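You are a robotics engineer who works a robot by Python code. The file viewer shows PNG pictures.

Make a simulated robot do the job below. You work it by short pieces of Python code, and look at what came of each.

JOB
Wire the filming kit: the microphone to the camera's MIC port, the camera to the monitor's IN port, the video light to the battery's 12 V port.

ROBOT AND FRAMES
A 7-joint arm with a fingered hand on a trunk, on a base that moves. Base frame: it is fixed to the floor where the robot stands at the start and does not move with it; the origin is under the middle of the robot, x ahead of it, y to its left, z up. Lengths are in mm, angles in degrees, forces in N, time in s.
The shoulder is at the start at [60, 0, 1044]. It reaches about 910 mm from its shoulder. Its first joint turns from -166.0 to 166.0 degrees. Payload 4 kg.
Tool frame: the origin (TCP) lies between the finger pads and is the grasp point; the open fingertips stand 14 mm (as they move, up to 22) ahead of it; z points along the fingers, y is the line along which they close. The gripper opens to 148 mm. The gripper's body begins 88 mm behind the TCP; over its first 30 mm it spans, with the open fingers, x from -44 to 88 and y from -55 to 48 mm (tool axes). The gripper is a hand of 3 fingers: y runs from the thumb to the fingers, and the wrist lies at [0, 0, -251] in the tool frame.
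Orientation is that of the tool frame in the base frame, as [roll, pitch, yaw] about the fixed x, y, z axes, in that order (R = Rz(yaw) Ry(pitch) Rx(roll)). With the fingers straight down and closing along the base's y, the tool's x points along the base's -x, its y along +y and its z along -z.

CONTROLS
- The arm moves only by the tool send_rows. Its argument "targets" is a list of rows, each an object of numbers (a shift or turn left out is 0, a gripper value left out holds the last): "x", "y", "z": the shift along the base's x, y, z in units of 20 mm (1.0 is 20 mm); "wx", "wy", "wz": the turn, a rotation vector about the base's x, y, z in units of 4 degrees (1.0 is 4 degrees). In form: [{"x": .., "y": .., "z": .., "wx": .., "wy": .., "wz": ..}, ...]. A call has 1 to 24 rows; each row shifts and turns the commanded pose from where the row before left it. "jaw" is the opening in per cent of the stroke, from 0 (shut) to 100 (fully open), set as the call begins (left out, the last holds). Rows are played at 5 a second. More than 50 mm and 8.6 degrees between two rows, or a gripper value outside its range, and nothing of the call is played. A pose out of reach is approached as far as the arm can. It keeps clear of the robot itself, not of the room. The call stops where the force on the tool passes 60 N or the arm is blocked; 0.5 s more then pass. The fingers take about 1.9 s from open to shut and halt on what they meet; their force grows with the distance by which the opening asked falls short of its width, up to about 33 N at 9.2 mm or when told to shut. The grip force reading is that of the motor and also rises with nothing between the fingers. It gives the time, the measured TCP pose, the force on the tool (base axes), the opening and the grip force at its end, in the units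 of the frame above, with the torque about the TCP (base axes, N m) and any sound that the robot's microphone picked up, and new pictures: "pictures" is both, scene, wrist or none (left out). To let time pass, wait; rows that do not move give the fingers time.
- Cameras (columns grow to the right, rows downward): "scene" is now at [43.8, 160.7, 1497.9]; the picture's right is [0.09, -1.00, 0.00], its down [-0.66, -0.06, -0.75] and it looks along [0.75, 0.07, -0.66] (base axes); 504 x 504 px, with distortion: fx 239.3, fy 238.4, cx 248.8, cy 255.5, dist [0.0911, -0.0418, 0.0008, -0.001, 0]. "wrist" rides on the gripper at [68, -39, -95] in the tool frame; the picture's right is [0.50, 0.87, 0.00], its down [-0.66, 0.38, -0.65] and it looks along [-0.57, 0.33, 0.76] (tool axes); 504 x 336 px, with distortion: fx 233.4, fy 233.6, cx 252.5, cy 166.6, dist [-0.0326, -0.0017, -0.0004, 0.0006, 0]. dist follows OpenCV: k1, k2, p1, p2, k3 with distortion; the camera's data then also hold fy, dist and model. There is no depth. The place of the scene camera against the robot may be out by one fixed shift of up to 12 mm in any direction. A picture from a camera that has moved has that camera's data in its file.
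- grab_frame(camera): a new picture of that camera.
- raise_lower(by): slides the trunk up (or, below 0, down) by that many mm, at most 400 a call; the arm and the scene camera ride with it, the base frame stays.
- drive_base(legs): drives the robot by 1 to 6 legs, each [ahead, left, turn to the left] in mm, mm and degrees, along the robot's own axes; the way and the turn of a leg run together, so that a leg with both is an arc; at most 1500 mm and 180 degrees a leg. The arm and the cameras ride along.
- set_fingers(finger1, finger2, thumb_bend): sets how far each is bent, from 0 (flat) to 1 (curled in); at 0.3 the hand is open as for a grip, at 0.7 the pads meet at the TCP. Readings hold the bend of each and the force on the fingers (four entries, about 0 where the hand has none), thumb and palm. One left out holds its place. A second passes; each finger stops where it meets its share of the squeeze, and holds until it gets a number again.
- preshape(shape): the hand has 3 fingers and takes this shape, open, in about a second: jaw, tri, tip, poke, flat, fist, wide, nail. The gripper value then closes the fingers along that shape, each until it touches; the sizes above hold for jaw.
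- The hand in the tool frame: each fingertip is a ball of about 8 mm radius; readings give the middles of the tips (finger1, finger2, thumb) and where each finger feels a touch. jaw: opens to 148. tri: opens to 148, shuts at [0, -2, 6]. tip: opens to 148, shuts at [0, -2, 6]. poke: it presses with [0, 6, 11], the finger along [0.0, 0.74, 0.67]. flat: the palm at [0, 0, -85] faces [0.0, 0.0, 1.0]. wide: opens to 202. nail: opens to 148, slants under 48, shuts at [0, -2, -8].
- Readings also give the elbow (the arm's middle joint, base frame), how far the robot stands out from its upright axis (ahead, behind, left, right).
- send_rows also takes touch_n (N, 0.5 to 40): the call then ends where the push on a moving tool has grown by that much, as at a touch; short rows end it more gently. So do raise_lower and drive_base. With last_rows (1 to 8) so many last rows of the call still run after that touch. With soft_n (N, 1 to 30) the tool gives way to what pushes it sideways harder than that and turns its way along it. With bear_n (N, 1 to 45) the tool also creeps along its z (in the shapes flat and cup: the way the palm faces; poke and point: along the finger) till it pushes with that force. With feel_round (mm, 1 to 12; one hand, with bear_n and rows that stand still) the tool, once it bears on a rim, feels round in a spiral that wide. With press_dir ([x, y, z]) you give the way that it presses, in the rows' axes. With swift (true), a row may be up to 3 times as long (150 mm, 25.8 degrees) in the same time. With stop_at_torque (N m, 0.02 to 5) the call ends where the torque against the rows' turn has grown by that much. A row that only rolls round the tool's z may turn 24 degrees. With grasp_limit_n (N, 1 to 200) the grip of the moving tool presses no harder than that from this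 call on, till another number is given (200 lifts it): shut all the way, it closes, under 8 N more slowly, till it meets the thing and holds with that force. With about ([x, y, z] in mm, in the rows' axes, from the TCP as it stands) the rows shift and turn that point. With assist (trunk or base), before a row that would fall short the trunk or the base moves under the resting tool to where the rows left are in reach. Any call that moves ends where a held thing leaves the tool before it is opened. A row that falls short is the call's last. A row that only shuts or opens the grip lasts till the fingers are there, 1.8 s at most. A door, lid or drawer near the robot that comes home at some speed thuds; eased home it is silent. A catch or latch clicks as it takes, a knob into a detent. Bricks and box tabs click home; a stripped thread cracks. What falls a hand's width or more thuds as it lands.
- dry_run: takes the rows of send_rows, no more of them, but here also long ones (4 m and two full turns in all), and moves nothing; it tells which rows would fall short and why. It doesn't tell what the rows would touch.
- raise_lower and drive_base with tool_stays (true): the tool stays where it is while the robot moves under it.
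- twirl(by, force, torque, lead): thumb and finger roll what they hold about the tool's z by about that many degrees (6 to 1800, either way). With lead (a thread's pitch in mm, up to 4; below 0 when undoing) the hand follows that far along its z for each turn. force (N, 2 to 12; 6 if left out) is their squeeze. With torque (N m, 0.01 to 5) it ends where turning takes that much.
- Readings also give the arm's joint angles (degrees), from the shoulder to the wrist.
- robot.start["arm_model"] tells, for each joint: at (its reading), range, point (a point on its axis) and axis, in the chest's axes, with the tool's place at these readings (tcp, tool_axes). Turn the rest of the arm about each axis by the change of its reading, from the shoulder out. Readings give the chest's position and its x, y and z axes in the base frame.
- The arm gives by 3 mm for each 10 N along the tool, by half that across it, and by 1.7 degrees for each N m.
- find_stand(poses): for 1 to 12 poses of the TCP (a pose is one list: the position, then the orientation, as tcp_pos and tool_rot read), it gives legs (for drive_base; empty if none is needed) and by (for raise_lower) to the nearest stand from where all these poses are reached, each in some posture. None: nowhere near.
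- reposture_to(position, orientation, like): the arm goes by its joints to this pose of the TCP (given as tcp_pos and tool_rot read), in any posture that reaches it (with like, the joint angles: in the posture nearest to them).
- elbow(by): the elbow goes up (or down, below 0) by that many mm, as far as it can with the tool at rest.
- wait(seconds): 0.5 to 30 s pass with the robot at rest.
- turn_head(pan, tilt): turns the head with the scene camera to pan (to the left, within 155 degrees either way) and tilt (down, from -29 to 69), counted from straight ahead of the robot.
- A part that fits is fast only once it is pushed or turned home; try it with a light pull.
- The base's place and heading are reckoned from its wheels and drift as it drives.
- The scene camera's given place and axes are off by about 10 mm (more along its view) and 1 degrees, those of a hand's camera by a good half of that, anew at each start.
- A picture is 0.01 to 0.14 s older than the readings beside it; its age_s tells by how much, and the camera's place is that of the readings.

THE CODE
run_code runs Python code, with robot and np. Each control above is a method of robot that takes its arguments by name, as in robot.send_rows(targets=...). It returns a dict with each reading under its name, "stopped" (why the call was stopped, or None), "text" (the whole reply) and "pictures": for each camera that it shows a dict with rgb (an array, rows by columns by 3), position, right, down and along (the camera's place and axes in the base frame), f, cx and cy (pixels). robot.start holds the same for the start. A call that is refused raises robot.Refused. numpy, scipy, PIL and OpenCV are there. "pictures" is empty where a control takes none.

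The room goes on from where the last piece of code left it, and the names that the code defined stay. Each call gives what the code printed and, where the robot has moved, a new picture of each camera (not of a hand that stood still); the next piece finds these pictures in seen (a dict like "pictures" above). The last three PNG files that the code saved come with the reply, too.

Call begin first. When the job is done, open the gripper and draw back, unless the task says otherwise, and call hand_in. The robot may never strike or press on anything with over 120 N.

Request:
begin()

```text
The code runs in /workdir/runs/start0.
time: 0.0
tcp_pos: [333.3, -117.7, 1158.5]
tool_rot: [180.0, -0.1, 179.9]
ft_force: [-0.3, -0.2, 0.4]
ft_torque: [-0.01, 0.02, -0.02]
width: 147.8
grip_force: 0.0
shape: jaw
bend: [0.3, 0.3, 0.3]
finger forces: [0.0, 0.1, 0.0, 0.0, 0.0, 0.0]
fingertips: [[70.5, 40.8, 5.7], [-70.1, 41.0, 6.7], [-0.6, -81.6, 5.9]]
joint angles: [26.6, -10.8, 2.7, 102.4, 0.5, 88.4, -114.0]
elbow: [36.3, 12.0, 1378.2]
trunk travel left (down, up): [-479.0, 111.0]
robot x, y, heading: [1.5, -5.6, -0.1]
stands out: [415.0, 285.0, 334.0, 261.0]
chest position: [-0.1, 0.6, 1043.6]
chest axes: [[1.0, 0.0, 0.0], [0.0, 1.0, -0.0001], [0.0, 0.0001, 1.0]]
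head pan, tilt: [5.4, 41.5]
at 0 s; pictures: scene, wrist
```

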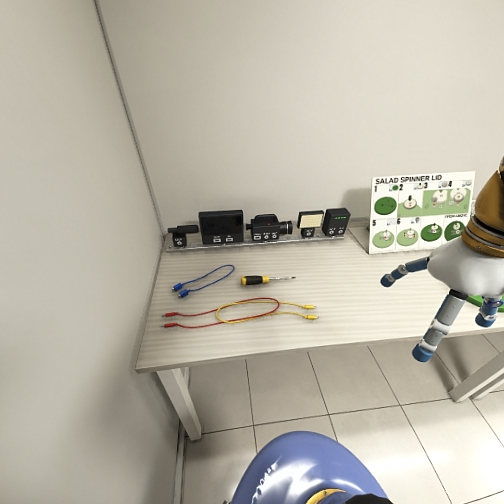

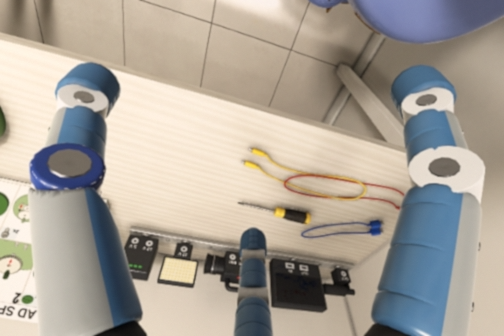

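```python
import numpy as np, cv2
from PIL import Image
print(robot.start.keys())
for k,v in robot.start['pictures'].items():
    print(k,{a:b for a,b in v.items() if a!='rgb'})
print(robot.start['arm_model'])
im=robot.start['pictures']['scene']['rgb']
Image.fromarray(im[190:350,140:380]).resize((1440,960),Image.BICUBIC).save('a.png')
im=robot.start['pictures']['wrist']['rgb']
Image.fromarray(im[120:336,100:420]).resize((1280,864),Image.BICUBIC).save('b.png')
```

```text
dict_keys(['stopped', 'text', 'time', 'tcp_pos', 'tool_rot', 'ft_force', 'ft_torque', 'width', 'grip_force', 'shape', 'bend', 'finger forces', 'fingertips', 'joint angles', 'elbow', 'trunk travel left (down, up)', 'robot x, y, heading', 'stands out', 'chest position', 'chest axes', 'head pan, tilt', 'pictures', 'arm_model'])
scene {'position': array([  43.8,  160.7, 1497.9]), 'right': array([ 9.320e-02, -9.956e-01,  1.000e-04]), 'down': array([-0.6602, -0.0619, -0.7485]), 'along': array([ 0.7452,  0.0698, -0.6631]), 'f': 239.3, 'cx': 248.8, 'cy': 255.5, 'fy': 238.4, 'dist': array([ 0.0911, -0.0418,  0.0008, -0.001 ,  0.    ]), 'model': 'radial', 'age_s': 0.106}
wrist {'position': array([ 266.4, -157.1, 1253.4]), 'right': array([-0.4998,  0.8661, -0.    ]), 'down': array([0.6556, 0.3783, 0.6535]), 'along': array([ 0.566 ,  0.3266, -0.757 ]), 'f': 233.4, 'cx': 252.5, 'cy': 166.6, 'fy': 233.6, 'dist': array([-0.0326, -0.0017, -0.0004,  0.0006,  0.    ]), 'model': 'radial', 'age_s': 0.1}
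{'at': [26.65, -10.84, 2.72, 102.39, 0.51, 88.44, -113.99], 'range': [[-164.0, 164.0], [-84.0, 118.0], [-147.0, 147.0], [2.0, 147.0], [-164.0, 164.0], [-115.0, 115.0], [-172.0, 172.0]], 'point': [[60.0, 0.0, -161.7], [60.0, -0.1, 0.2], [43.0, 8.5, 99.4], [36.2, 13.8, 337.6], [131.8, -28.4, 371.3], [332.6, -117.7, 365.3], [332.6, -117.7, 295.3]], 'axis': [[0.0, 0.0001, -1.0], [0.4485, 0.8938, 0.0], [-0.1681, 0.0843, 0.9822], [0.4063, 0.9137, -0.0089], [0.9133, -0.4063, -0.0274], [0.4065, 0.9137, 0.0001], [-0.0001, 0.0001, -1.0]], 'slides': [False, False, False, False, False, False, False], 'tcp': [332.6, -117.7, 114.6], 'tool_axes': [[-1.0, 0.0, 0.0001], [0.0, 1.0, 0.0001], [-0.0001, 0.0001, -1.0]]}
at 0 s; pictures: a.png, b.png
```

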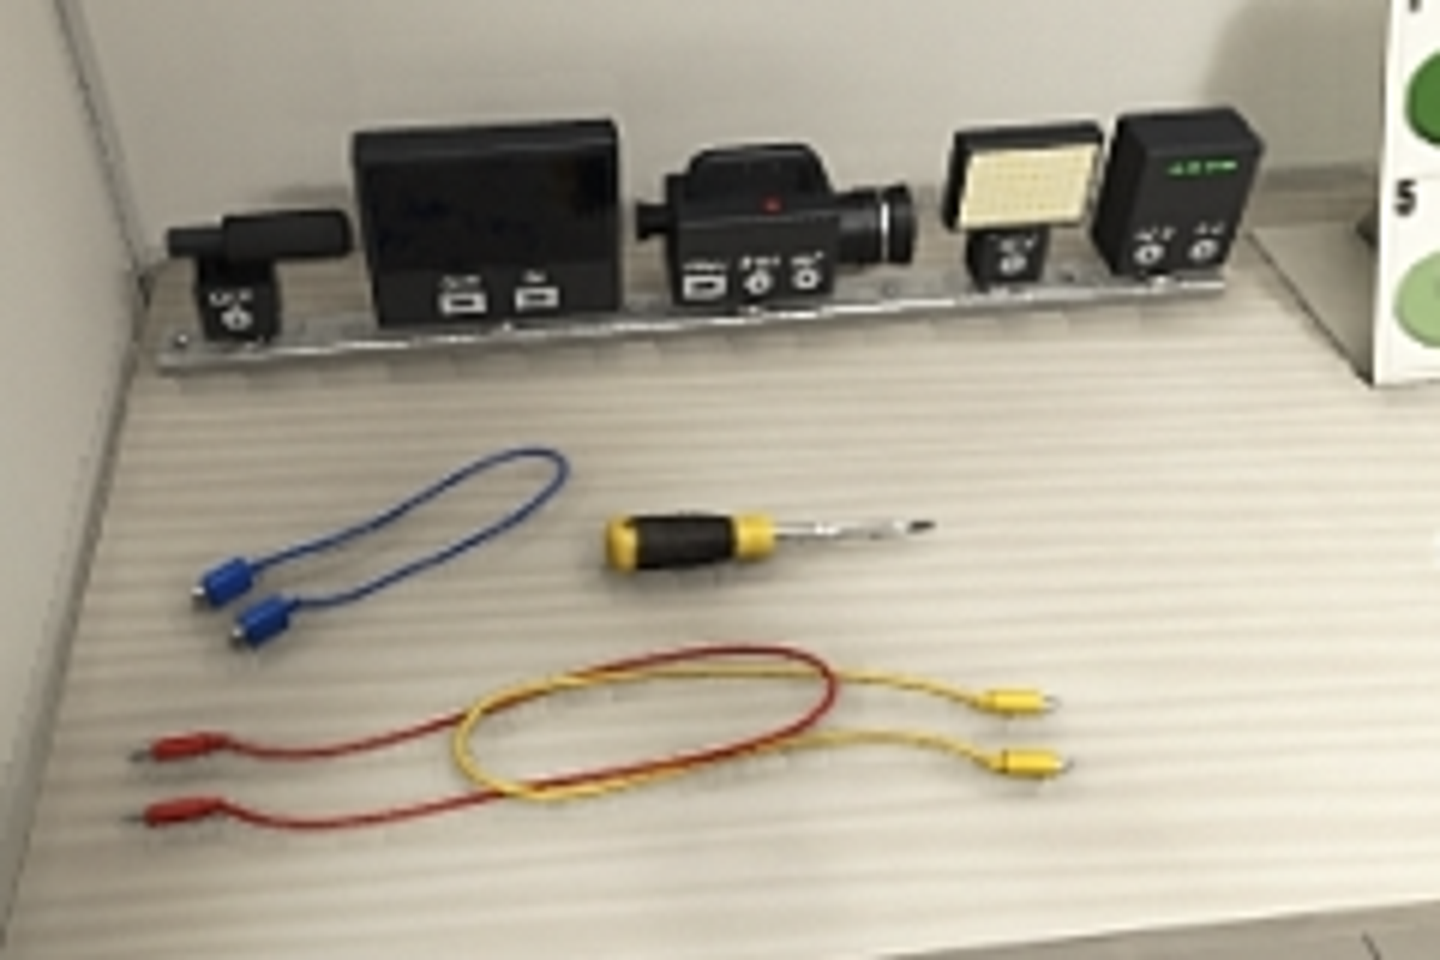

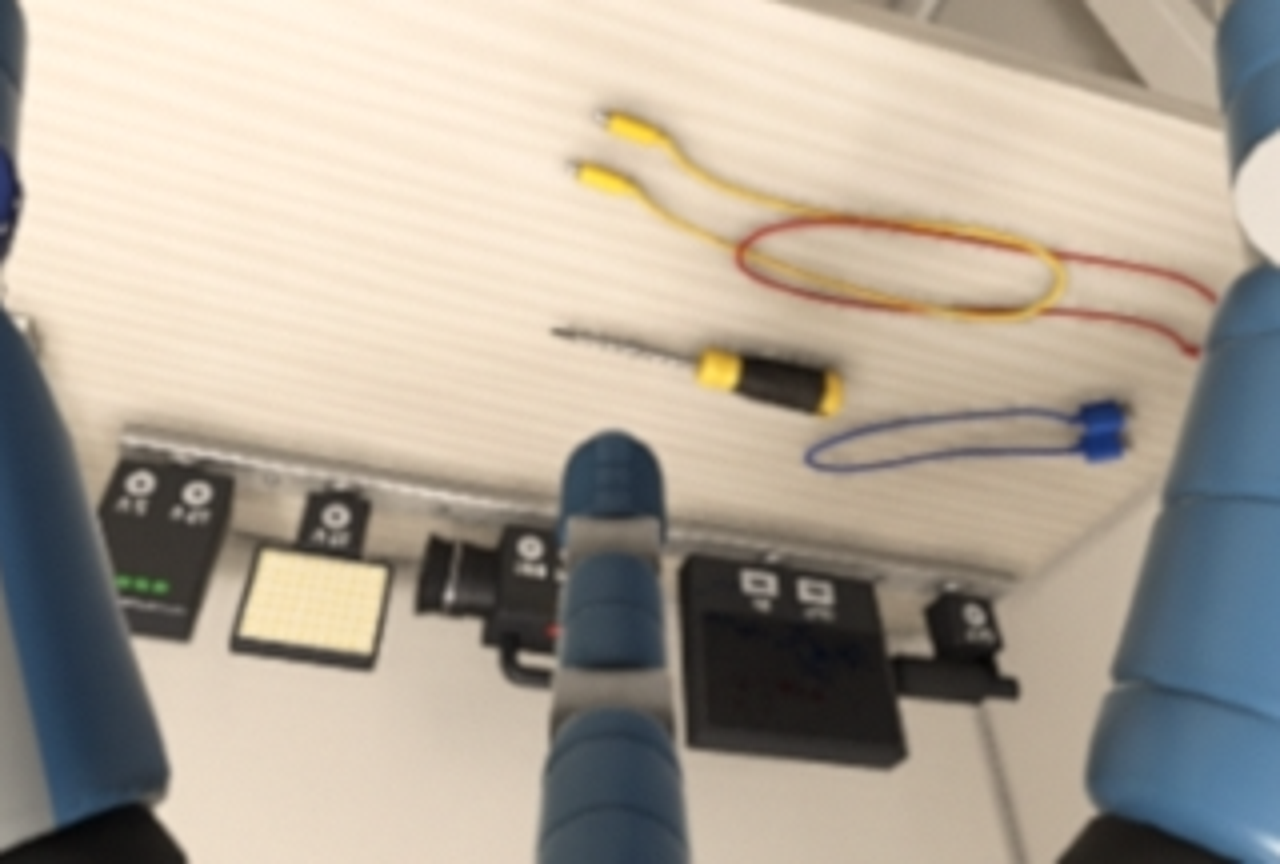

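```python
from scipy.spatial.transform import Rotation as Rot
import pickle, time
np.set_printoptions(precision=1, suppress=True)
def K(p): return np.array([[p['f'],0,p['cx']],[0,p.get('fy',p['f']),p['cy']],[0,0,1.]])
def Rc(p):
    M=np.array([p['right'],p['down'],p['along']],float).T
    u,s,v=np.linalg.svd(M); return u@v
def ray(p,uv):
    n=cv2.undistortPointsIter(np.array([[uv]],float),K(p),np.array(p['dist'],float),None,None,(3,50,1e-9))[0,0]
    d=Rc(p)@np.array([n[0],n[1],1.]); return np.array(p['position'],float), d/np.linalg.norm(d)
def proj(p,X):
    X=np.atleast_2d(np.array(X,float)); c=(X-np.array(p['position']))@Rc(p)
    return cv2.projectPoints(c,np.zeros(3),np.zeros(3),K(p),np.array(p['dist'],float))[0].reshape(-1,2)
def onz(p,uv,z):
    o,d=ray(p,uv); return o+d*(z-o[2])/d[2]
def tri(obs):
    A=np.zeros((3,3));b=np.zeros(3);rs=[ray(p,uv) for p,uv in obs]
    for o,d in rs:
        M=np.eye(3)-np.outer(d,d);A+=M;b+=M@o
    X=np.linalg.solve(A,b)
    return X,np.array([np.linalg.norm(np.cross(X-o,d)) for o,d in rs])
S0=robot.start['pictures']['scene'];W0=robot.start['pictures']['wrist']
def sa(x,y): return (140+(x+.5)/6-.5,190+(y+.5)/6-.5)
def wb(x,y): return (100+(x+.5)/4-.5,120+(y+.5)/4-.5)
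pts={'yel1':((1015,702),(603,177)),'yel2':((1030,763),(632,128)),'sdtip':((932,524),(555,331)),'blue1':((226,582),(1103,447)),'blue2':((265,620),(1103,417)),
'mic':((236,318),(973,615)),'monOUT':((463,302),(815,592)),'monIN':((537,297),(759,583)),'camR':((806,279),(530,548)),'light':((1013,263),(336,515)),'bat1':((1147,253),(197,494)),'bat2':((1204,249),(140,484))}
for k,(a,b) in pts.items():
    print(k,*tri([(S0,sa(*a)),(W0,wb(*b))]))
```

```text
yel1 [555.2   8.2 844.7] [9.7 9.7]
yel2 [517.3   4.5 843.9] [10.2 10.2]
sdtip [683.3  45.6 848. ] [9.2 9.2]
blue1 [598.5 469.3 845.8] [9.1 9.1]
blue2 [571.5 437.5 846.3] [9.1 9.1]
mic [802.6 520.6 881.7] [8.4 8.4]
monOUT [830.8 367.7 885. ] [8.2 8.2]
monIN [839.8 316.7 886. ] [7.9 7.9]
camR [877.3 128.2 887.7] [8.7 8.7]
light [901.9 -18.  891.7] [7.4 7.4]
bat1 [ 918.9 -113.2  894.9] [8.2 8.2]
bat2 [ 920.  -151.3  899.1] [7.6 7.6]
at 0 s; pictures: none, as the robot has not moved
```

```python
for n,uv in {'nearL':(135,368),'nearR':(400,338),'farL':(164,238),'railL':(166,251),'railR':(345,238),'red1':sa(185,745),'red2':sa(185,810),'sdh':sa(610,545),'sign':(369,254),'sign2':(470,247)}.items(): print(n,onz(S0,uv,842))
for n,uv in {'legL':(194,440),'wallfloor':(184,440),'wallfloor2':(180,500),'basefront':(295,432)}.items(): print(n,onz(S0,uv,0))
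r=robot.turn_head(pan=50,tilt=65); Image.fromarray(r['pictures']['scene']['rgb']).resize((1008,1008),Image.BICUBIC).save('a.png');print(r['text'])
r=robot.turn_head(pan=-40,tilt=45); Image.fromarray(r['pictures']['scene']['rgb']).resize((1008,1008),Image.BICUBIC).save('b.png')
```

```text
nearL [305.4 486.8 842. ]
nearR [ 461.4 -241.4  842. ]
farL [863.3 616.4 842. ]
railL [777.1 576.6 842. ]
railR [ 938.3 -185.3  842. ]
red1 [476.5 453.2 842. ]
red2 [438.3 439.7 842. ]
sdh [639.7 244.5 842. ]
sign [ 836.3 -258.8  842. ]
sign2 [ 919.8 -673.7  842. ]
legL [331.8 458.3   0. ]
wallfloor [327.8 507.3   0. ]
wallfloor2 [126.  462.6   0. ]
basefront [409.3 -39.7   0. ]
time: 1.5
tcp_pos: [333.3, -117.7, 1158.5]
tool_rot: [180.0, -0.1, 179.9]
ft_force: [-0.1, -0.6, 0.5]
ft_torque: [0.01, 0.02, 0.01]
width: 147.8
grip_force: 0.1
shape: jaw
bend: [0.3, 0.3, 0.3]
finger forces: [0.0, 0.1, 0.1, 0.0, 0.0, 0.0]
fingertips: [[70.5, 40.8, 5.7], [-70.1, 41.0, 6.7], [-0.6, -81.6, 5.9]]
joint angles: [26.6, -10.8, 2.7, 102.4, 0.5, 88.4, -114.0]
elbow: [36.3, 12.0, 1378.2]
trunk travel left (down, up): [-479.0, 111.0]
robot x, y, heading: [1.5, -5.6, -0.1]
stands out: [415.0, 285.0, 321.0, 261.0]
chest position: [-0.1, 0.5, 1043.6]
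chest axes: [[1.0, 0.0, 0.0], [0.0, 1.0, 0.0], [0.0, 0.0, 1.0]]
head pan, tilt: [50.1, 64.9]
at 4 s; pictures: scene, wrist, a.png, b.png
```

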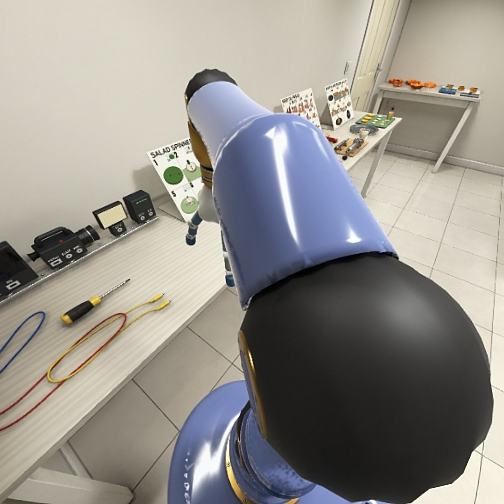

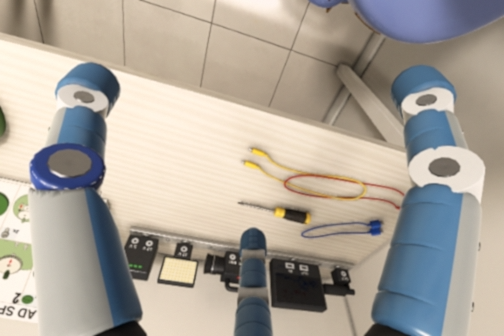

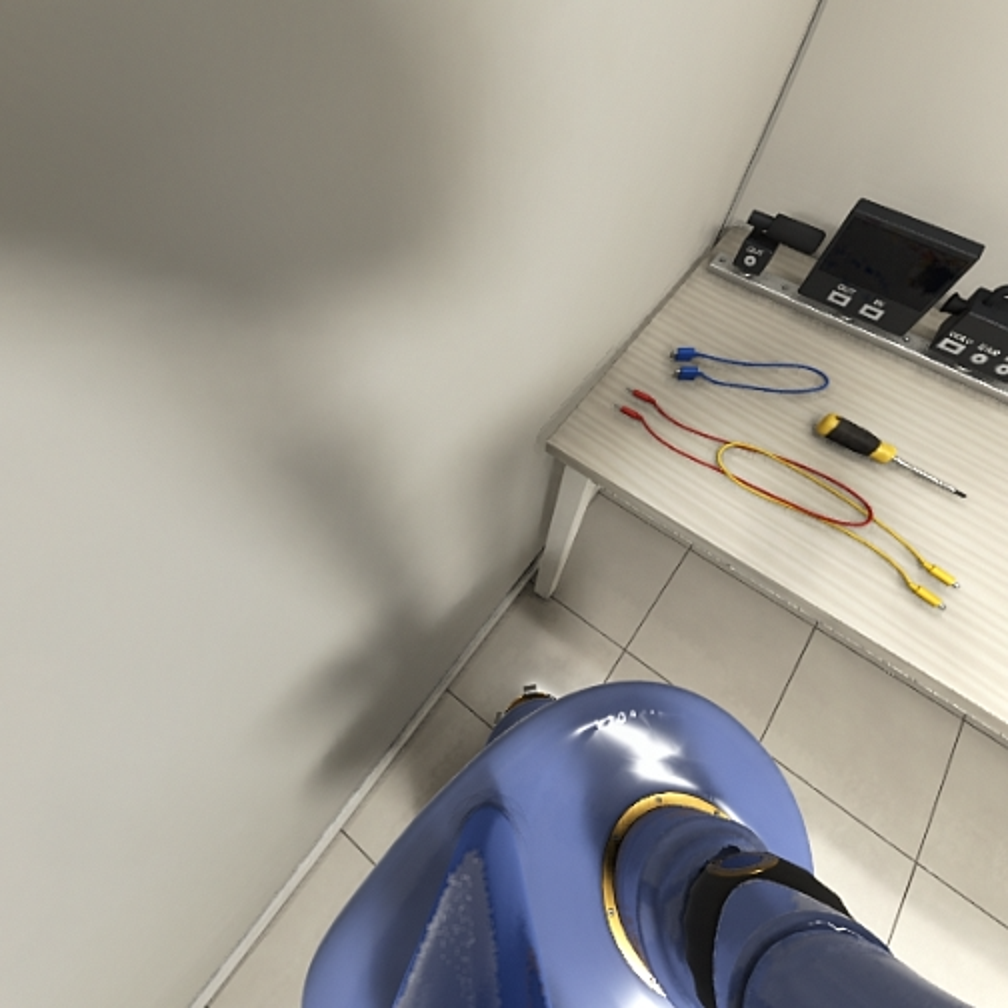

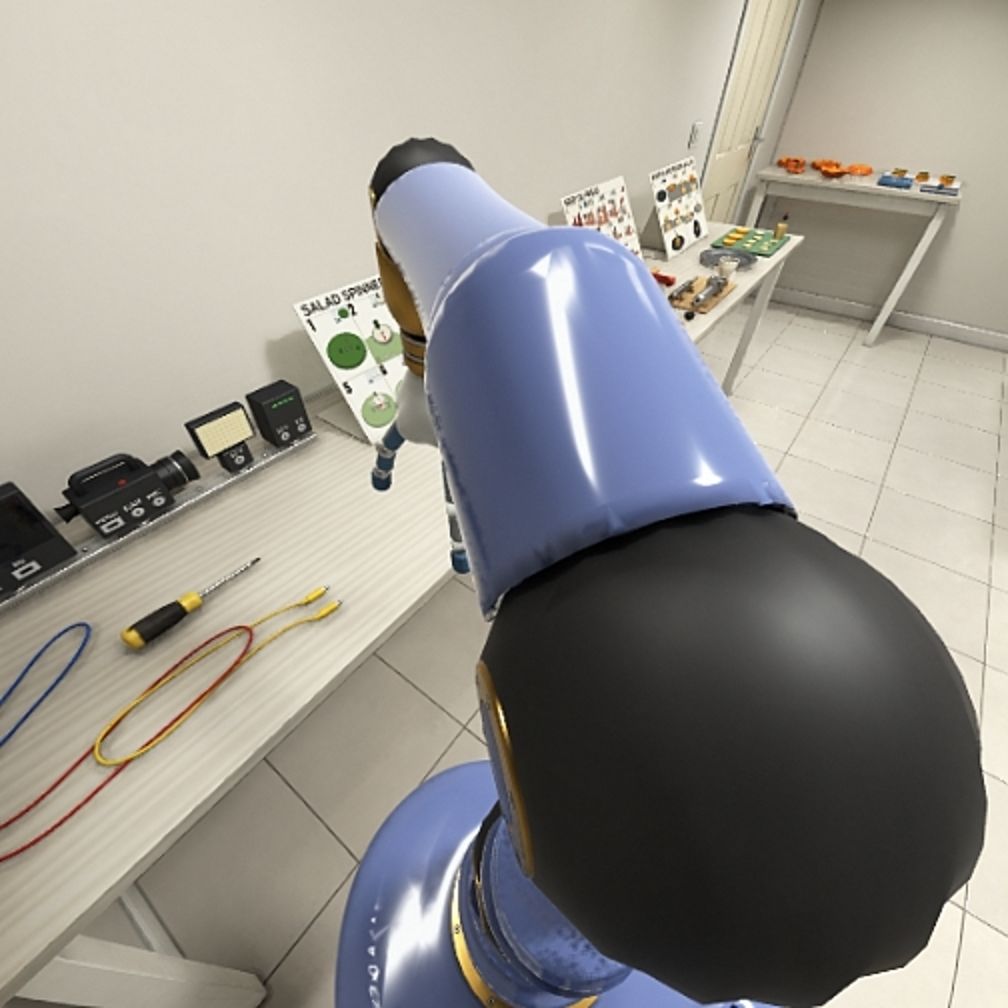

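```python
r=robot.turn_head(pan=5,tilt=45)
for sh in ['jaw','tip','nail']:
    r=robot.preshape(shape=sh); print(sh,r['width'],r['bend'],r['fingertips'])
    for j in [32,20,12,7,0]:
        r=robot.send_rows(targets=[{}]*3,jaw=j); print('  ',j,r['width'],r['bend'],r['fingertips'],r['grip_force'],r['time'])
print(r['text'])
```

```text
jaw 147.8 [0.3, 0.3, 0.3] [[70.5, 40.8, 5.7], [-70.1, 41.0, 6.7], [-0.6, -81.6, 5.9]]
   32 45.6 [0.57, 0.57, 0.57] [[27.2, 16.3, 6.3], [-26.9, 15.8, 5.2], [-0.5, -31.4, 5.6]] 0.0 8.9
   20 29.8 [0.62, 0.62, 0.62] [[18.8, 10.9, 6.0], [-19.1, 10.3, 6.6], [0.1, -23.1, 6.2]] 0.1 10.1
   12 17.3 [0.66, 0.66, 0.65] [[13.5, 8.2, 6.5], [-14.2, 7.8, 5.9], [0.5, -17.9, 6.5]] 0.1 11.3
   7 10.1 [0.68, 0.68, 0.67] [[11.3, 5.6, 6.3], [-10.8, 6.7, 5.9], [-0.6, -12.5, 5.9]] 0.1 12.4
   0 0.1 [0.71, 0.71, 0.7] [[4.3, 4.5, 5.1], [-5.4, 4.8, 4.8], [-0.5, -3.4, 4.5]] 33.1 13.7
tip 137.6 [0.34, 0.34, 0.33] [[64.1, 37.8, 8.6], [-63.7, 37.5, 8.3], [-0.5, -75.1, 9.0]]
   32 47.0 [0.58, 0.58, 0.57] [[26.7, 16.2, 5.9], [-27.8, 15.8, 6.5], [-0.1, -32.1, 6.0]] 0.1 17.4
   20 30.5 [0.63, 0.63, 0.61] [[18.9, 11.4, 5.0], [-19.0, 10.9, 5.5], [0.1, -23.6, 5.5]] 0.1 18.8
   12 17.9 [0.65, 0.65, 0.65] [[14.5, 8.3, 6.4], [-14.1, 7.7, 5.4], [0.4, -16.9, 6.6]] 0.0 20.2
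   7 11.4 [0.68, 0.68, 0.67] [[11.0, 5.6, 5.1], [-10.5, 5.6, 6.0], [-0.3, -12.9, 5.4]] 0.0 21.6
   0 0.1 [0.71, 0.71, 0.7] [[5.3, 2.6, 6.0], [-5.3, 3.2, 6.1], [0.5, -5.1, 5.2]] 33.2 22.9
nail 140.8 [0.34, 0.34, 0.32] [[62.3, 38.1, 9.5], [-62.3, 37.0, 9.3], [-0.4, -77.2, 7.8]]
   32 48.6 [0.61, 0.61, 0.5] [[27.1, 15.9, -9.4], [-27.4, 15.5, -8.4], [0.2, -32.0, -6.8]] 0.1 26.5
   20 28.3 [0.67, 0.67, 0.55] [[19.2, 10.2, -8.3], [-18.8, 11.5, -8.5], [0.0, -22.8, -7.5]] 0.0 28.1
   12 17.6 [0.71, 0.71, 0.58] [[14.5, 8.3, -6.9], [-14.3, 8.3, -7.7], [-0.2, -16.9, -8.3]] 0.0 29.5
   7 10.2 [0.72, 0.72, 0.6] [[10.7, 6.3, -7.8], [-11.0, 7.2, -7.6], [-0.4, -12.9, -8.2]] 0.0 30.9
   0 0.0 [0.75, 0.75, 0.85] [[5.5, 2.7, -7.4], [-5.3, 3.3, -8.6], [-0.5, -5.5, -9.2]] 33.1 32.1
time: 32.1
tcp_pos: [333.3, -117.7, 1158.5]
tool_rot: [180.0, -0.1, 179.9]
ft_force: [0.1, -0.3, -0.2]
mean force: [-0.24, 0.11, -0.35]
ft_torque: [0.01, 0.03, 0.01]
width: 0.0
grip_force: 33.1
shape: nail
bend: [0.75, 0.75, 0.85]
finger forces: [0.0, 0.1, 0.1, 0.0, 0.0, 0.0]
fingertips: [[5.5, 2.7, -7.4], [-5.3, 3.3, -8.6], [-0.5, -5.5, -9.2]]
joint angles: [26.6, -10.8, 2.7, 102.4, 0.5, 88.4, -114.0]
elbow: [36.3, 12.0, 1378.2]
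joints allow a turn about the tool's z of: [340.0, -60.0]
trunk travel left (down, up): [-479.0, 111.0]
robot x, y, heading: [1.5, -5.6, -0.1]
stands out: [390.0, 285.0, 334.0, 261.0]
chest position: [-0.1, 0.5, 1043.6]
chest axes: [[1.0, 0.0, 0.0], [0.0, 1.0, 0.0], [0.0, 0.0, 1.0]]
head pan, tilt: [5.1, 45.1]
at 32 s; pictures: scene, wrist
```

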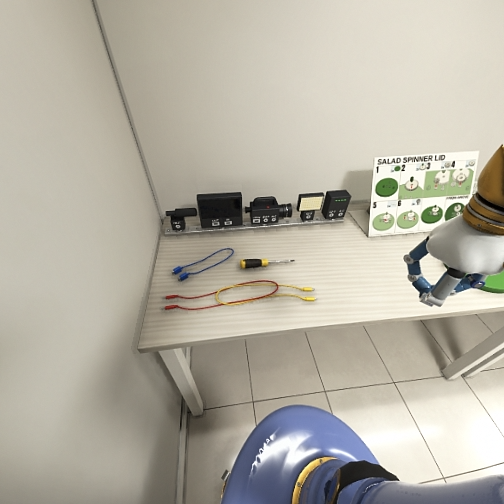

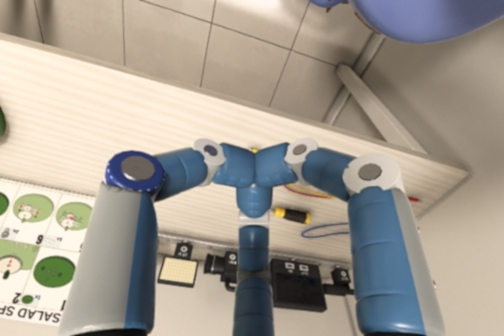

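```python
last=None
def brief(r):
    print('t%.0f'%r['time'],'stop:',r['stopped'],'pos',r['tcp_pos'],'rot',r['tool_rot'],'F',r['ft_force'],'T',r['ft_torque'],'w',r['width'],'g',r['grip_force'],'ff',r['finger forces'])
r=robot.preshape(shape='jaw')
r=robot.send_rows(targets=[{}]*2,jaw=100)
r=robot.drive_base(legs=[[0,0,12],[120,0,0]],touch_n=10); print(r['text'])
```

```text
time: 38.4
tcp_pos: [468.4, -21.0, 1157.6]
tool_rot: [179.9, 0.0, -167.9]
ft_force: [0.2, 0.3, 0.1]
ft_torque: [0.02, 0.02, 0.01]
width: 146.0
grip_force: 0.1
shape: jaw
bend: [0.3, 0.3, 0.31]
finger forces: [0.0, 0.0, 0.1, 0.1, 0.0, 0.0]
fingertips: [[70.9, 41.3, 6.1], [-71.1, 40.8, 6.7], [-0.3, -82.0, 5.4]]
joint angles: [26.6, -10.8, 2.7, 102.4, 0.5, 88.4, -114.0]
elbow: [151.1, 45.6, 1382.2]
trunk travel left (down, up): [-479.0, 111.0]
robot x, y, heading: [119.9, 23.4, 12.0]
stands out: [416.0, 337.0, 334.0, 293.0]
chest position: [118.2, 25.2, 1043.6]
chest axes: [[0.9781, 0.208, -0.0004], [-0.208, 0.9781, 0.0], [0.0004, 0.0001, 1.0]]
head pan, tilt: [5.1, 45.1]
at 38 s; pictures: scene, wrist
```

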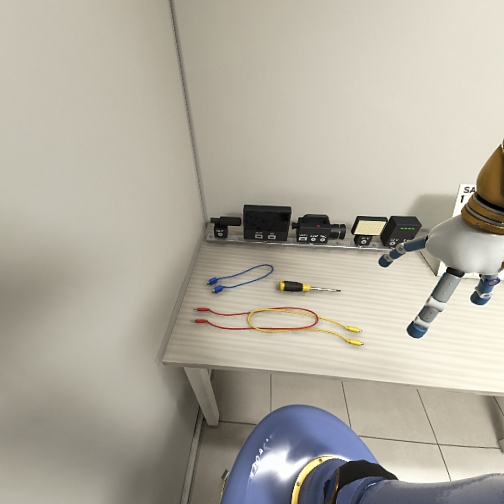

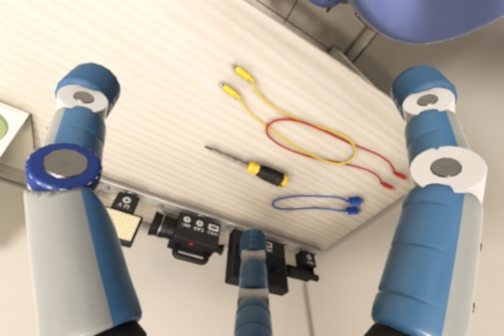

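```python
TH=np.radians(12.0)
RT=Rot.from_euler('z',TH).as_matrix()   # table->base
def Rz(a): return Rot.from_euler('z',a,degrees=True).as_matrix()
def Ry(a): return Rot.from_euler('y',a,degrees=True).as_matrix()
def Rx(a): return Rot.from_euler('x',a,degrees=True).as_matrix()
def Rdown(phi): return Rz(phi)@np.diag([1,-1,-1.])
def Rtool(phi,tilt=0,az=0):  # tool x at azimuth phi, then fingers lean by tilt towards azimuth az
    return Rz(az)@Ry(-tilt)@Rz(-az)@Rdown(phi)
def pose(r): return RT.T@np.array(r['tcp_pos']), RT.T@Rot.from_euler('xyz',r['tool_rot'],degrees=True).as_matrix()
def toT(p):
    q=dict(p)
    for k in ['position','right','down','along']: q[k]=RT.T@np.array(p[k],float)
    return q
cur=r
def F(r=None):
    r=r or cur; return RT.T@np.array(r.get('mean force',r['ft_force']))
def brief(r=None):
    r=r or cur; p,R=pose(r)
    print('t%.0f'%r['time'],'stop:',r['stopped'],'P',p,'z',np.round(R[:,2],2).tolist(),'F',F(r),'w',r['width'],'g',r['grip_force'],'ff',r['finger forces'],'J',np.round(r['joint angles']).astype(int).tolist(), r.get('sound',''))
    for l in r['text'].split('\n'):
        if any(w in l.lower() for w in ['sound','click','heard','thud','short','left the']): print('   >>',l)
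def mkrows(dp,rv,step=20,ang=4,n=None):
    dp=RT@np.array(dp,float); rv=RT@np.array(rv,float)
    if n is None: n=int(max(1,np.ceil(np.linalg.norm(dp)/step),np.ceil(np.linalg.norm(rv)/ang)))
    return [dict(x=dp[0]/n/20,y=dp[1]/n/20,z=dp[2]/n/20,wx=rv[0]/n/4,wy=rv[1]/n/4,wz=rv[2]/n/4) for i in range(n)]
def send(rows,**kw):
    global cur
    for i in range(0,len(rows),24):
        cur=robot.send_rows(targets=[{k:float(v) for k,v in x.items()} for x in rows[i:i+24]],**kw)
        if cur['stopped']: print('STOPPED',cur['stopped']); break
    return cur
def rowsto(P=None,R=None,step=20,ang=4,frm=None):
    p0,R0=frm or pose(cur)
    dp=np.zeros(3) if P is None else np.array(P,float)-p0
    rv=np.zeros(3) if R is None else Rot.from_matrix(R@R0.T).as_rotvec(degrees=True)
    return mkrows(dp,rv,step,ang)
def move(P=None,R=None,step=20,ang=5,**kw): return send(rowsto(P,R,step,ang),**kw)
def rel(dp,rv=(0,0,0),step=20,ang=4,**kw): return send(mkrows(dp,rv,step,ang),**kw)
def dry(P,R):
    d=robot.dry_run(targets=[{k:float(v) for k,v in x.items()} for x in rowsto(P,R,45,8)][:24]); print(d['text'])
def upd(r):
    global cur; cur=r; return r
pics={}
def snap(name,cam='wrist'):
    g=robot.grab_frame(camera=cam); p=toT(g['pictures'][cam]); p['tcp']=pose(cur); p['tips']=np.array(cur['fingertips']); pics[name]=p; return p
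def show(p,fn='a.png',box=None,s=3,marks=None,gamma=1.0):
    if isinstance(p,str): p=pics[p]
    im=p['rgb']; h,w=im.shape[:2]
    x0,y0,x1,y1=box or (0,0,w,h)
    if gamma!=1: im=(255*(im/255.)**gamma).astype(np.uint8)
    o=cv2.resize(np.ascontiguousarray(im[y0:y1,x0:x1]),None,fx=s,fy=s,interpolation=cv2.INTER_CUBIC)
    st=10 if (x1-x0)<=160 else (20 if (x1-x0)<=300 else 50)
    for x in range(-(-x0//st)*st,x1,st):
        X=int((x-x0+.5)*s); cv2.line(o,(X,0),(X,8),(255,0,255),1); cv2.putText(o,str(x),(X-12,20),0,.4,(255,0,255),1)
    for y in range(-(-y0//st)*st,y1,st):
        Y=int((y-y0+.5)*s); cv2.line(o,(0,Y),(8,Y),(255,0,255),1); cv2.putText(o,str(y),(10,Y+4),0,.4,(255,0,255),1)
    if marks is not None:
        for m in marks:
            cv2.drawMarker(o,(int(round((m[0]-x0+.5)*s-.5)),int(round((m[1]-y0+.5)*s-.5))),(0,255,0),cv2.MARKER_CROSS,10,1)
    if fn: Image.fromarray(o).save(fn)
    return o
upd(robot.preshape(shape='wide'))
dry([740,-60,1000],Rtool(150,10))
move([740,-60,1000],Rtool(150,10)); brief()
show(snap('s1'))
```

```text
every row is in reach
fingertips at the last pose, as now bent (base frame): [[661.0, 177.0, 1001.0], [840.0, 117.0, 1030.0], [701.0, -8.0, 1003.0]]
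t43 stop: None P [ 737.9  -60.3 1000.8] z [0.17, -0.0, -0.99] F [-0.3  0.5 -0.3] w 201.6 g 0.1 ff [0.0, 0.1, 0.0, 0.0, 0.1, 0.1] J [12, 30, 7, 79, -3, 61, -64]
at 43 s; pictures: scene, wrist, a.png
```

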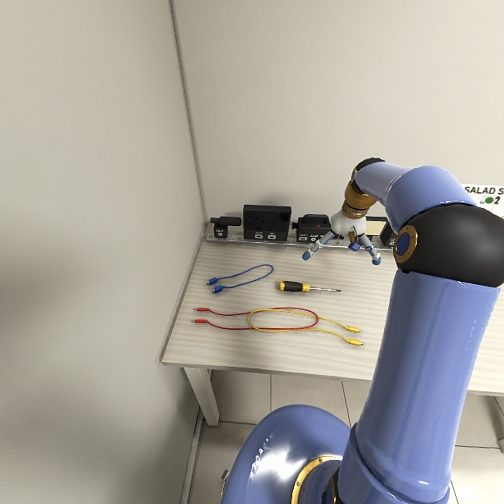

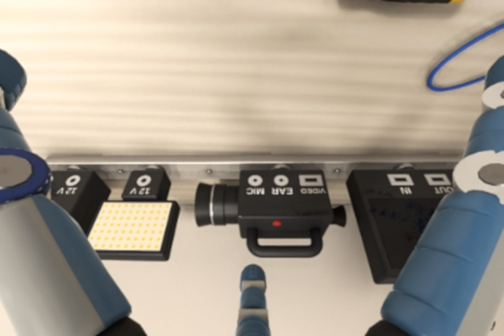

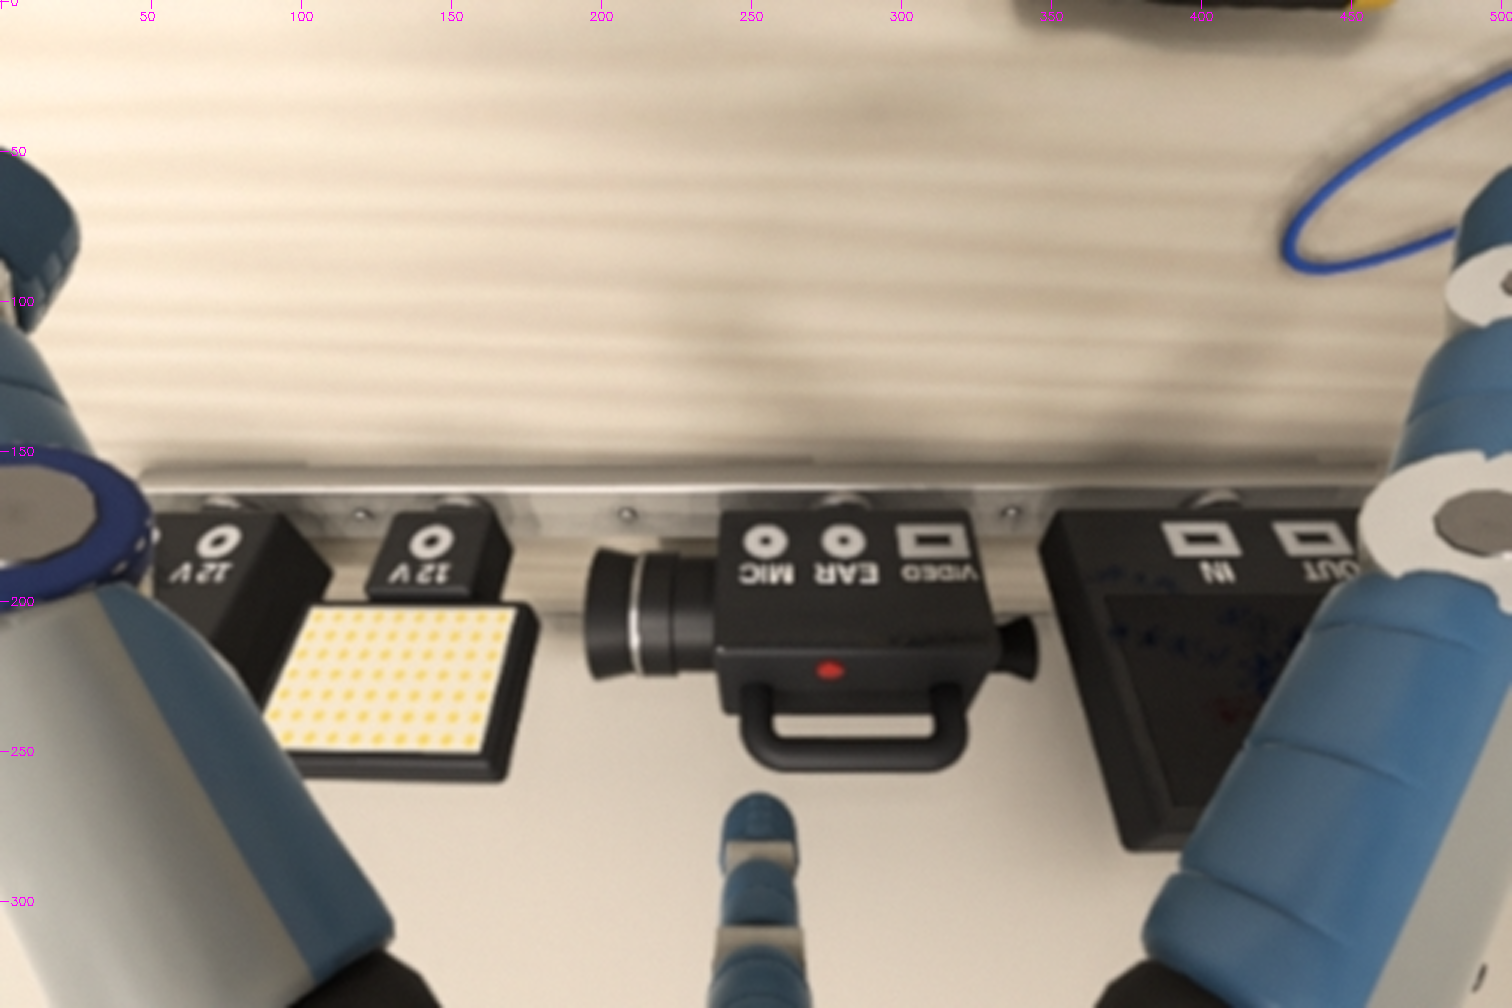

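```python
for n,v in [('s2',-40),('s3',-160),('s4',-280)]:
    move([735,v,915],Rtool(150,10)); brief(); snap(n)
show('s2','a.png'); show('s3','b.png'); show('s4','c.png')
```

```text
t45 stop: None P [736.5 -39.4 914.2] z [0.18, 0.0, -0.98] F [ 0.7 -0.2  0. ] w 201.6 g 0.2 ff [0.1, 0.0, 0.0, 0.1, 0.0, 0.1] J [9, 34, 7, 88, -4, 48, -61] 
t46 stop: None P [ 733.6 -160.2  915.1] z [0.17, 0.0, -0.99] F [0.3 0.3 0. ] w 201.6 g 0.0 ff [0.0, 0.0, 0.0, 0.0, 0.0, 0.1] J [23, 38, 8, 81, -2, 51, -75] 
t48 stop: None P [ 734.5 -279.5  914. ] z [0.17, 0.0, -0.98] F [-0.3  0.5  0.2] w 201.6 g 0.2 ff [0.0, 0.0, 0.0, 0.0, 0.0, 0.1] J [33, 47, 8, 65, -2, 60, -87]
at 48 s; pictures: scene, wrist, a.png, b.png, c.png
```

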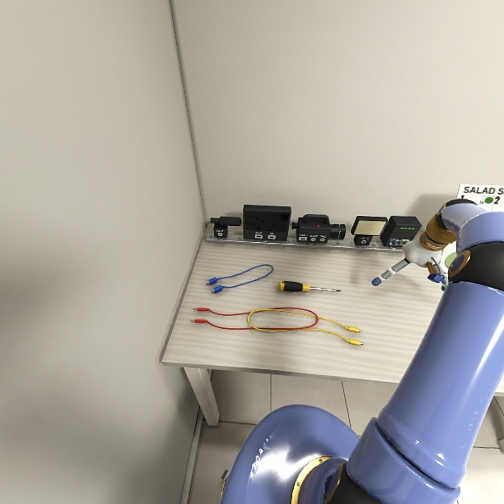

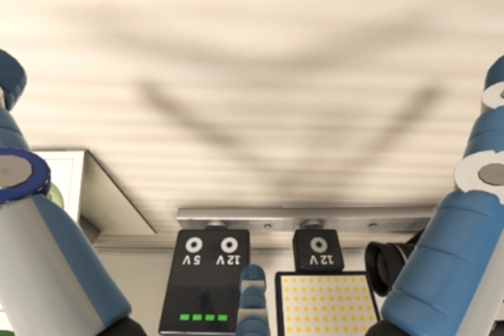

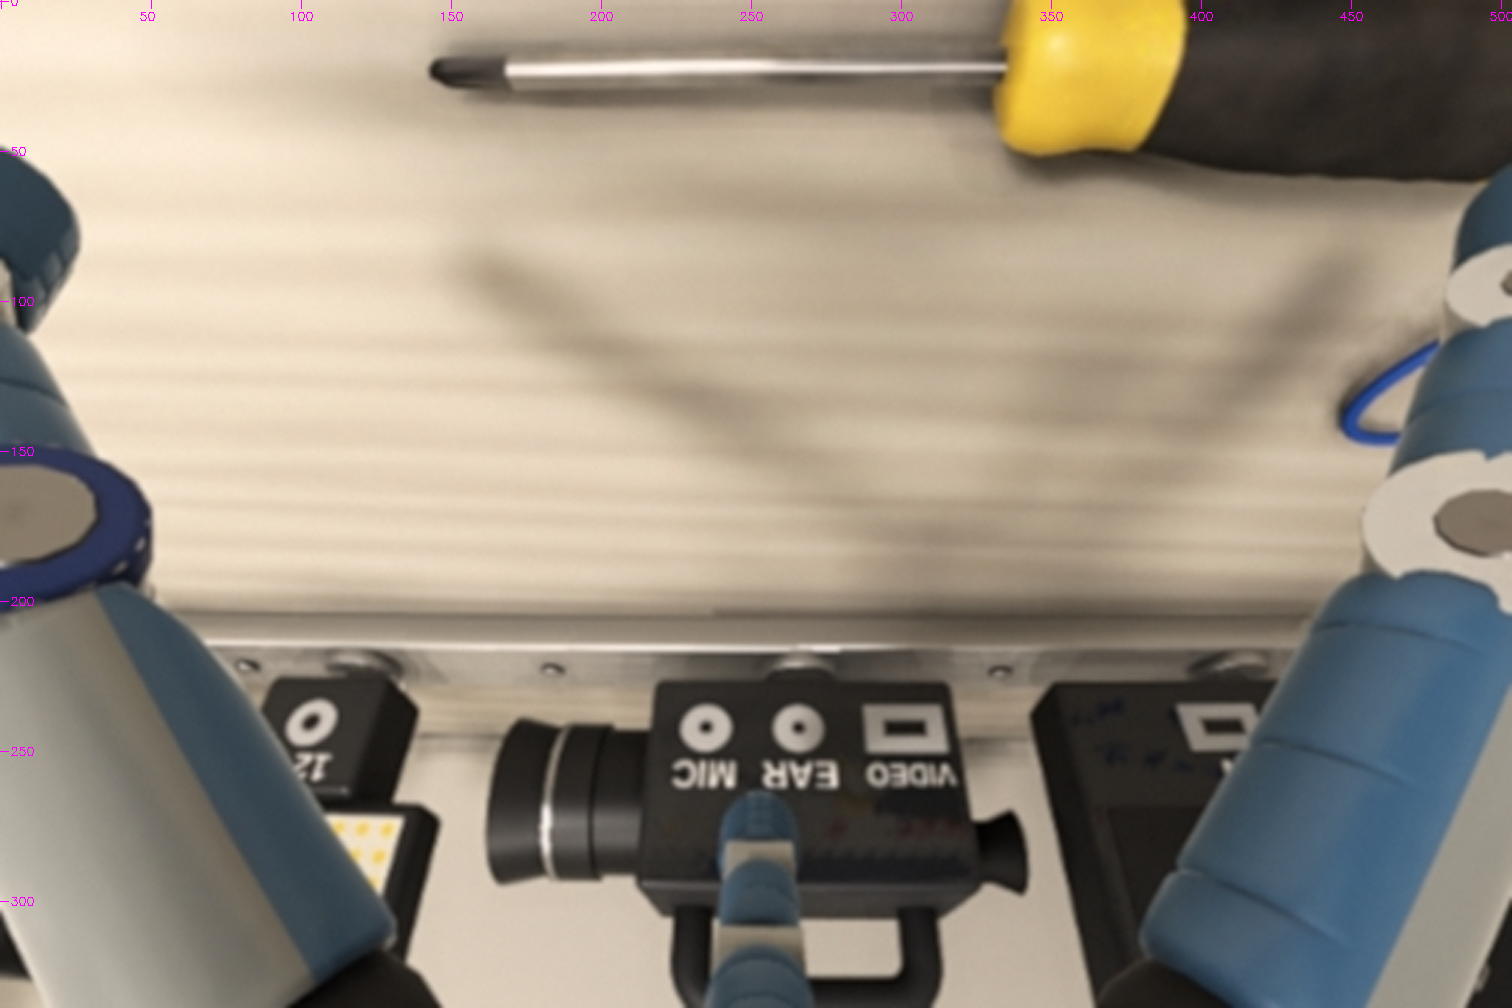

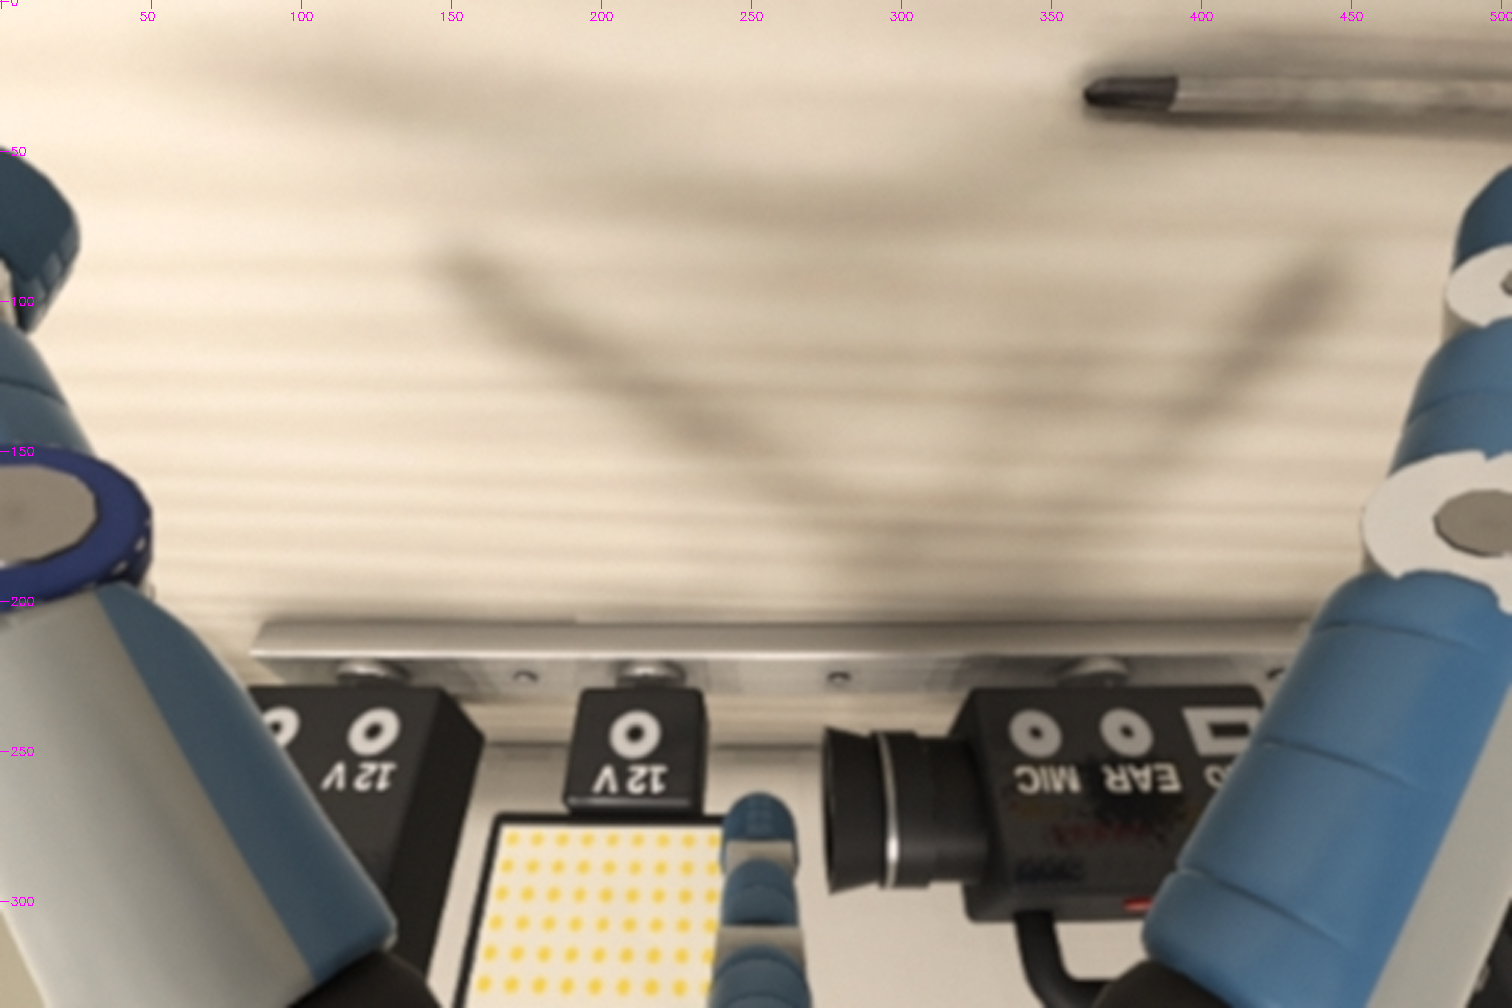

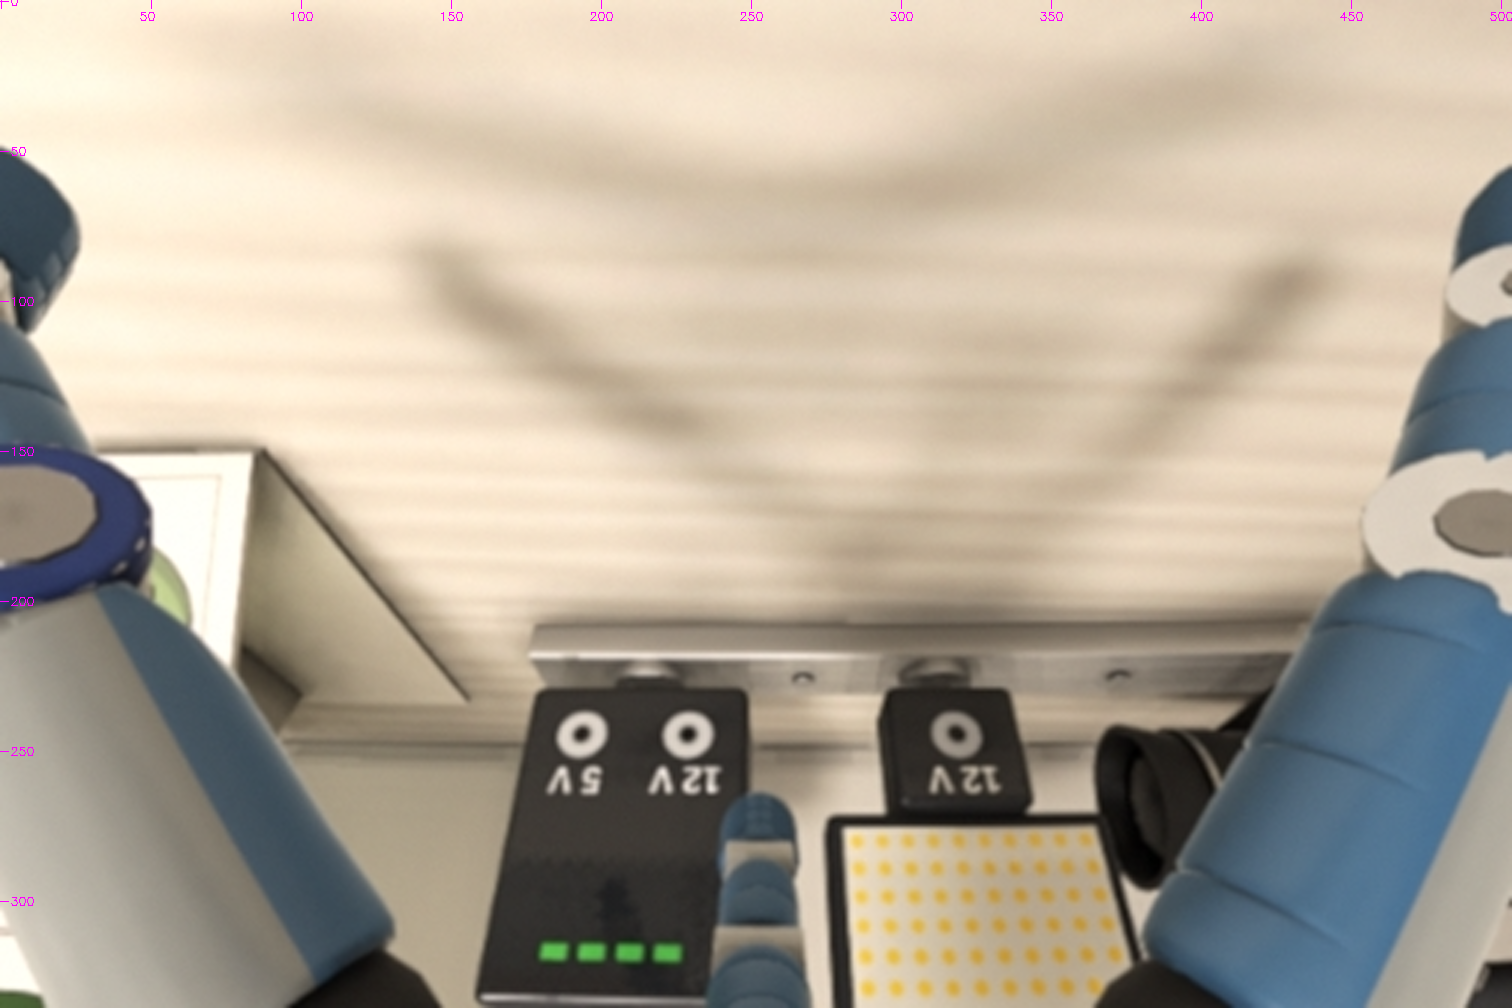

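```python
move([735,-200,990],Rtool(150,10)); brief(); snap('s5')
move([735,100,990],Rtool(150,10)); brief(); snap('s6')
move([735,100,925],Rtool(150,10)); brief(); snap('s7')
move([735,255,925],Rtool(150,10)); brief(); snap('s8')
move([735,255,1000],Rtool(150,10)); brief(); snap('s9')
show('s7','a.png'); show('s8','b.png'); show('s9','c.png')
```

```text
t50 stop: None P [ 737.8 -199.6  990.6] z [0.17, -0.01, -0.98] F [-0.2 -0.2  0.2] w 201.6 g 0.0 ff [0.1, 0.1, 0.0, 0.0, 0.1, 0.1] J [26, 37, 9, 70, -2, 64, -79] 
t53 stop: None P [733.5  99.2 991.6] z [0.18, 0.01, -0.98] F [0.4 0.3 0. ] w 201.6 g 0.1 ff [0.0, 0.0, 0.0, 0.1, 0.0, 0.1] J [-4, 31, 11, 80, -9, 60, -44] 
t54 stop: None P [735.4 100.3 924.4] z [0.18, -0.0, -0.98] F [-0.6  0.6  0.2] w 201.6 g 0.1 ff [0.0, 0.0, 0.1, 0.0, 0.0, 0.1] J [-4, 35, 10, 85, -10, 51, -42] 
t57 stop: None P [733.9 254.8 925.4] z [0.17, 0.0, -0.99] F [-0.2  0.   0.2] w 201.6 g 0.2 ff [0.0, 0.0, 0.0, 0.0, 0.1, 0.0] J [-21, 44, 10, 69, -13, 59, -27] 
t58 stop: None P [734.5 256.  999.2] z [0.17, 0.0, -0.98] F [ 0.   0.2 -0.1] w 201.6 g 0.1 ff [0.1, 0.0, 0.0, 0.0, 0.1, 0.0] J [-21, 41, 10, 61, -12, 70, -28]
at 58 s; pictures: scene, wrist, a.png, b.png, c.png
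```

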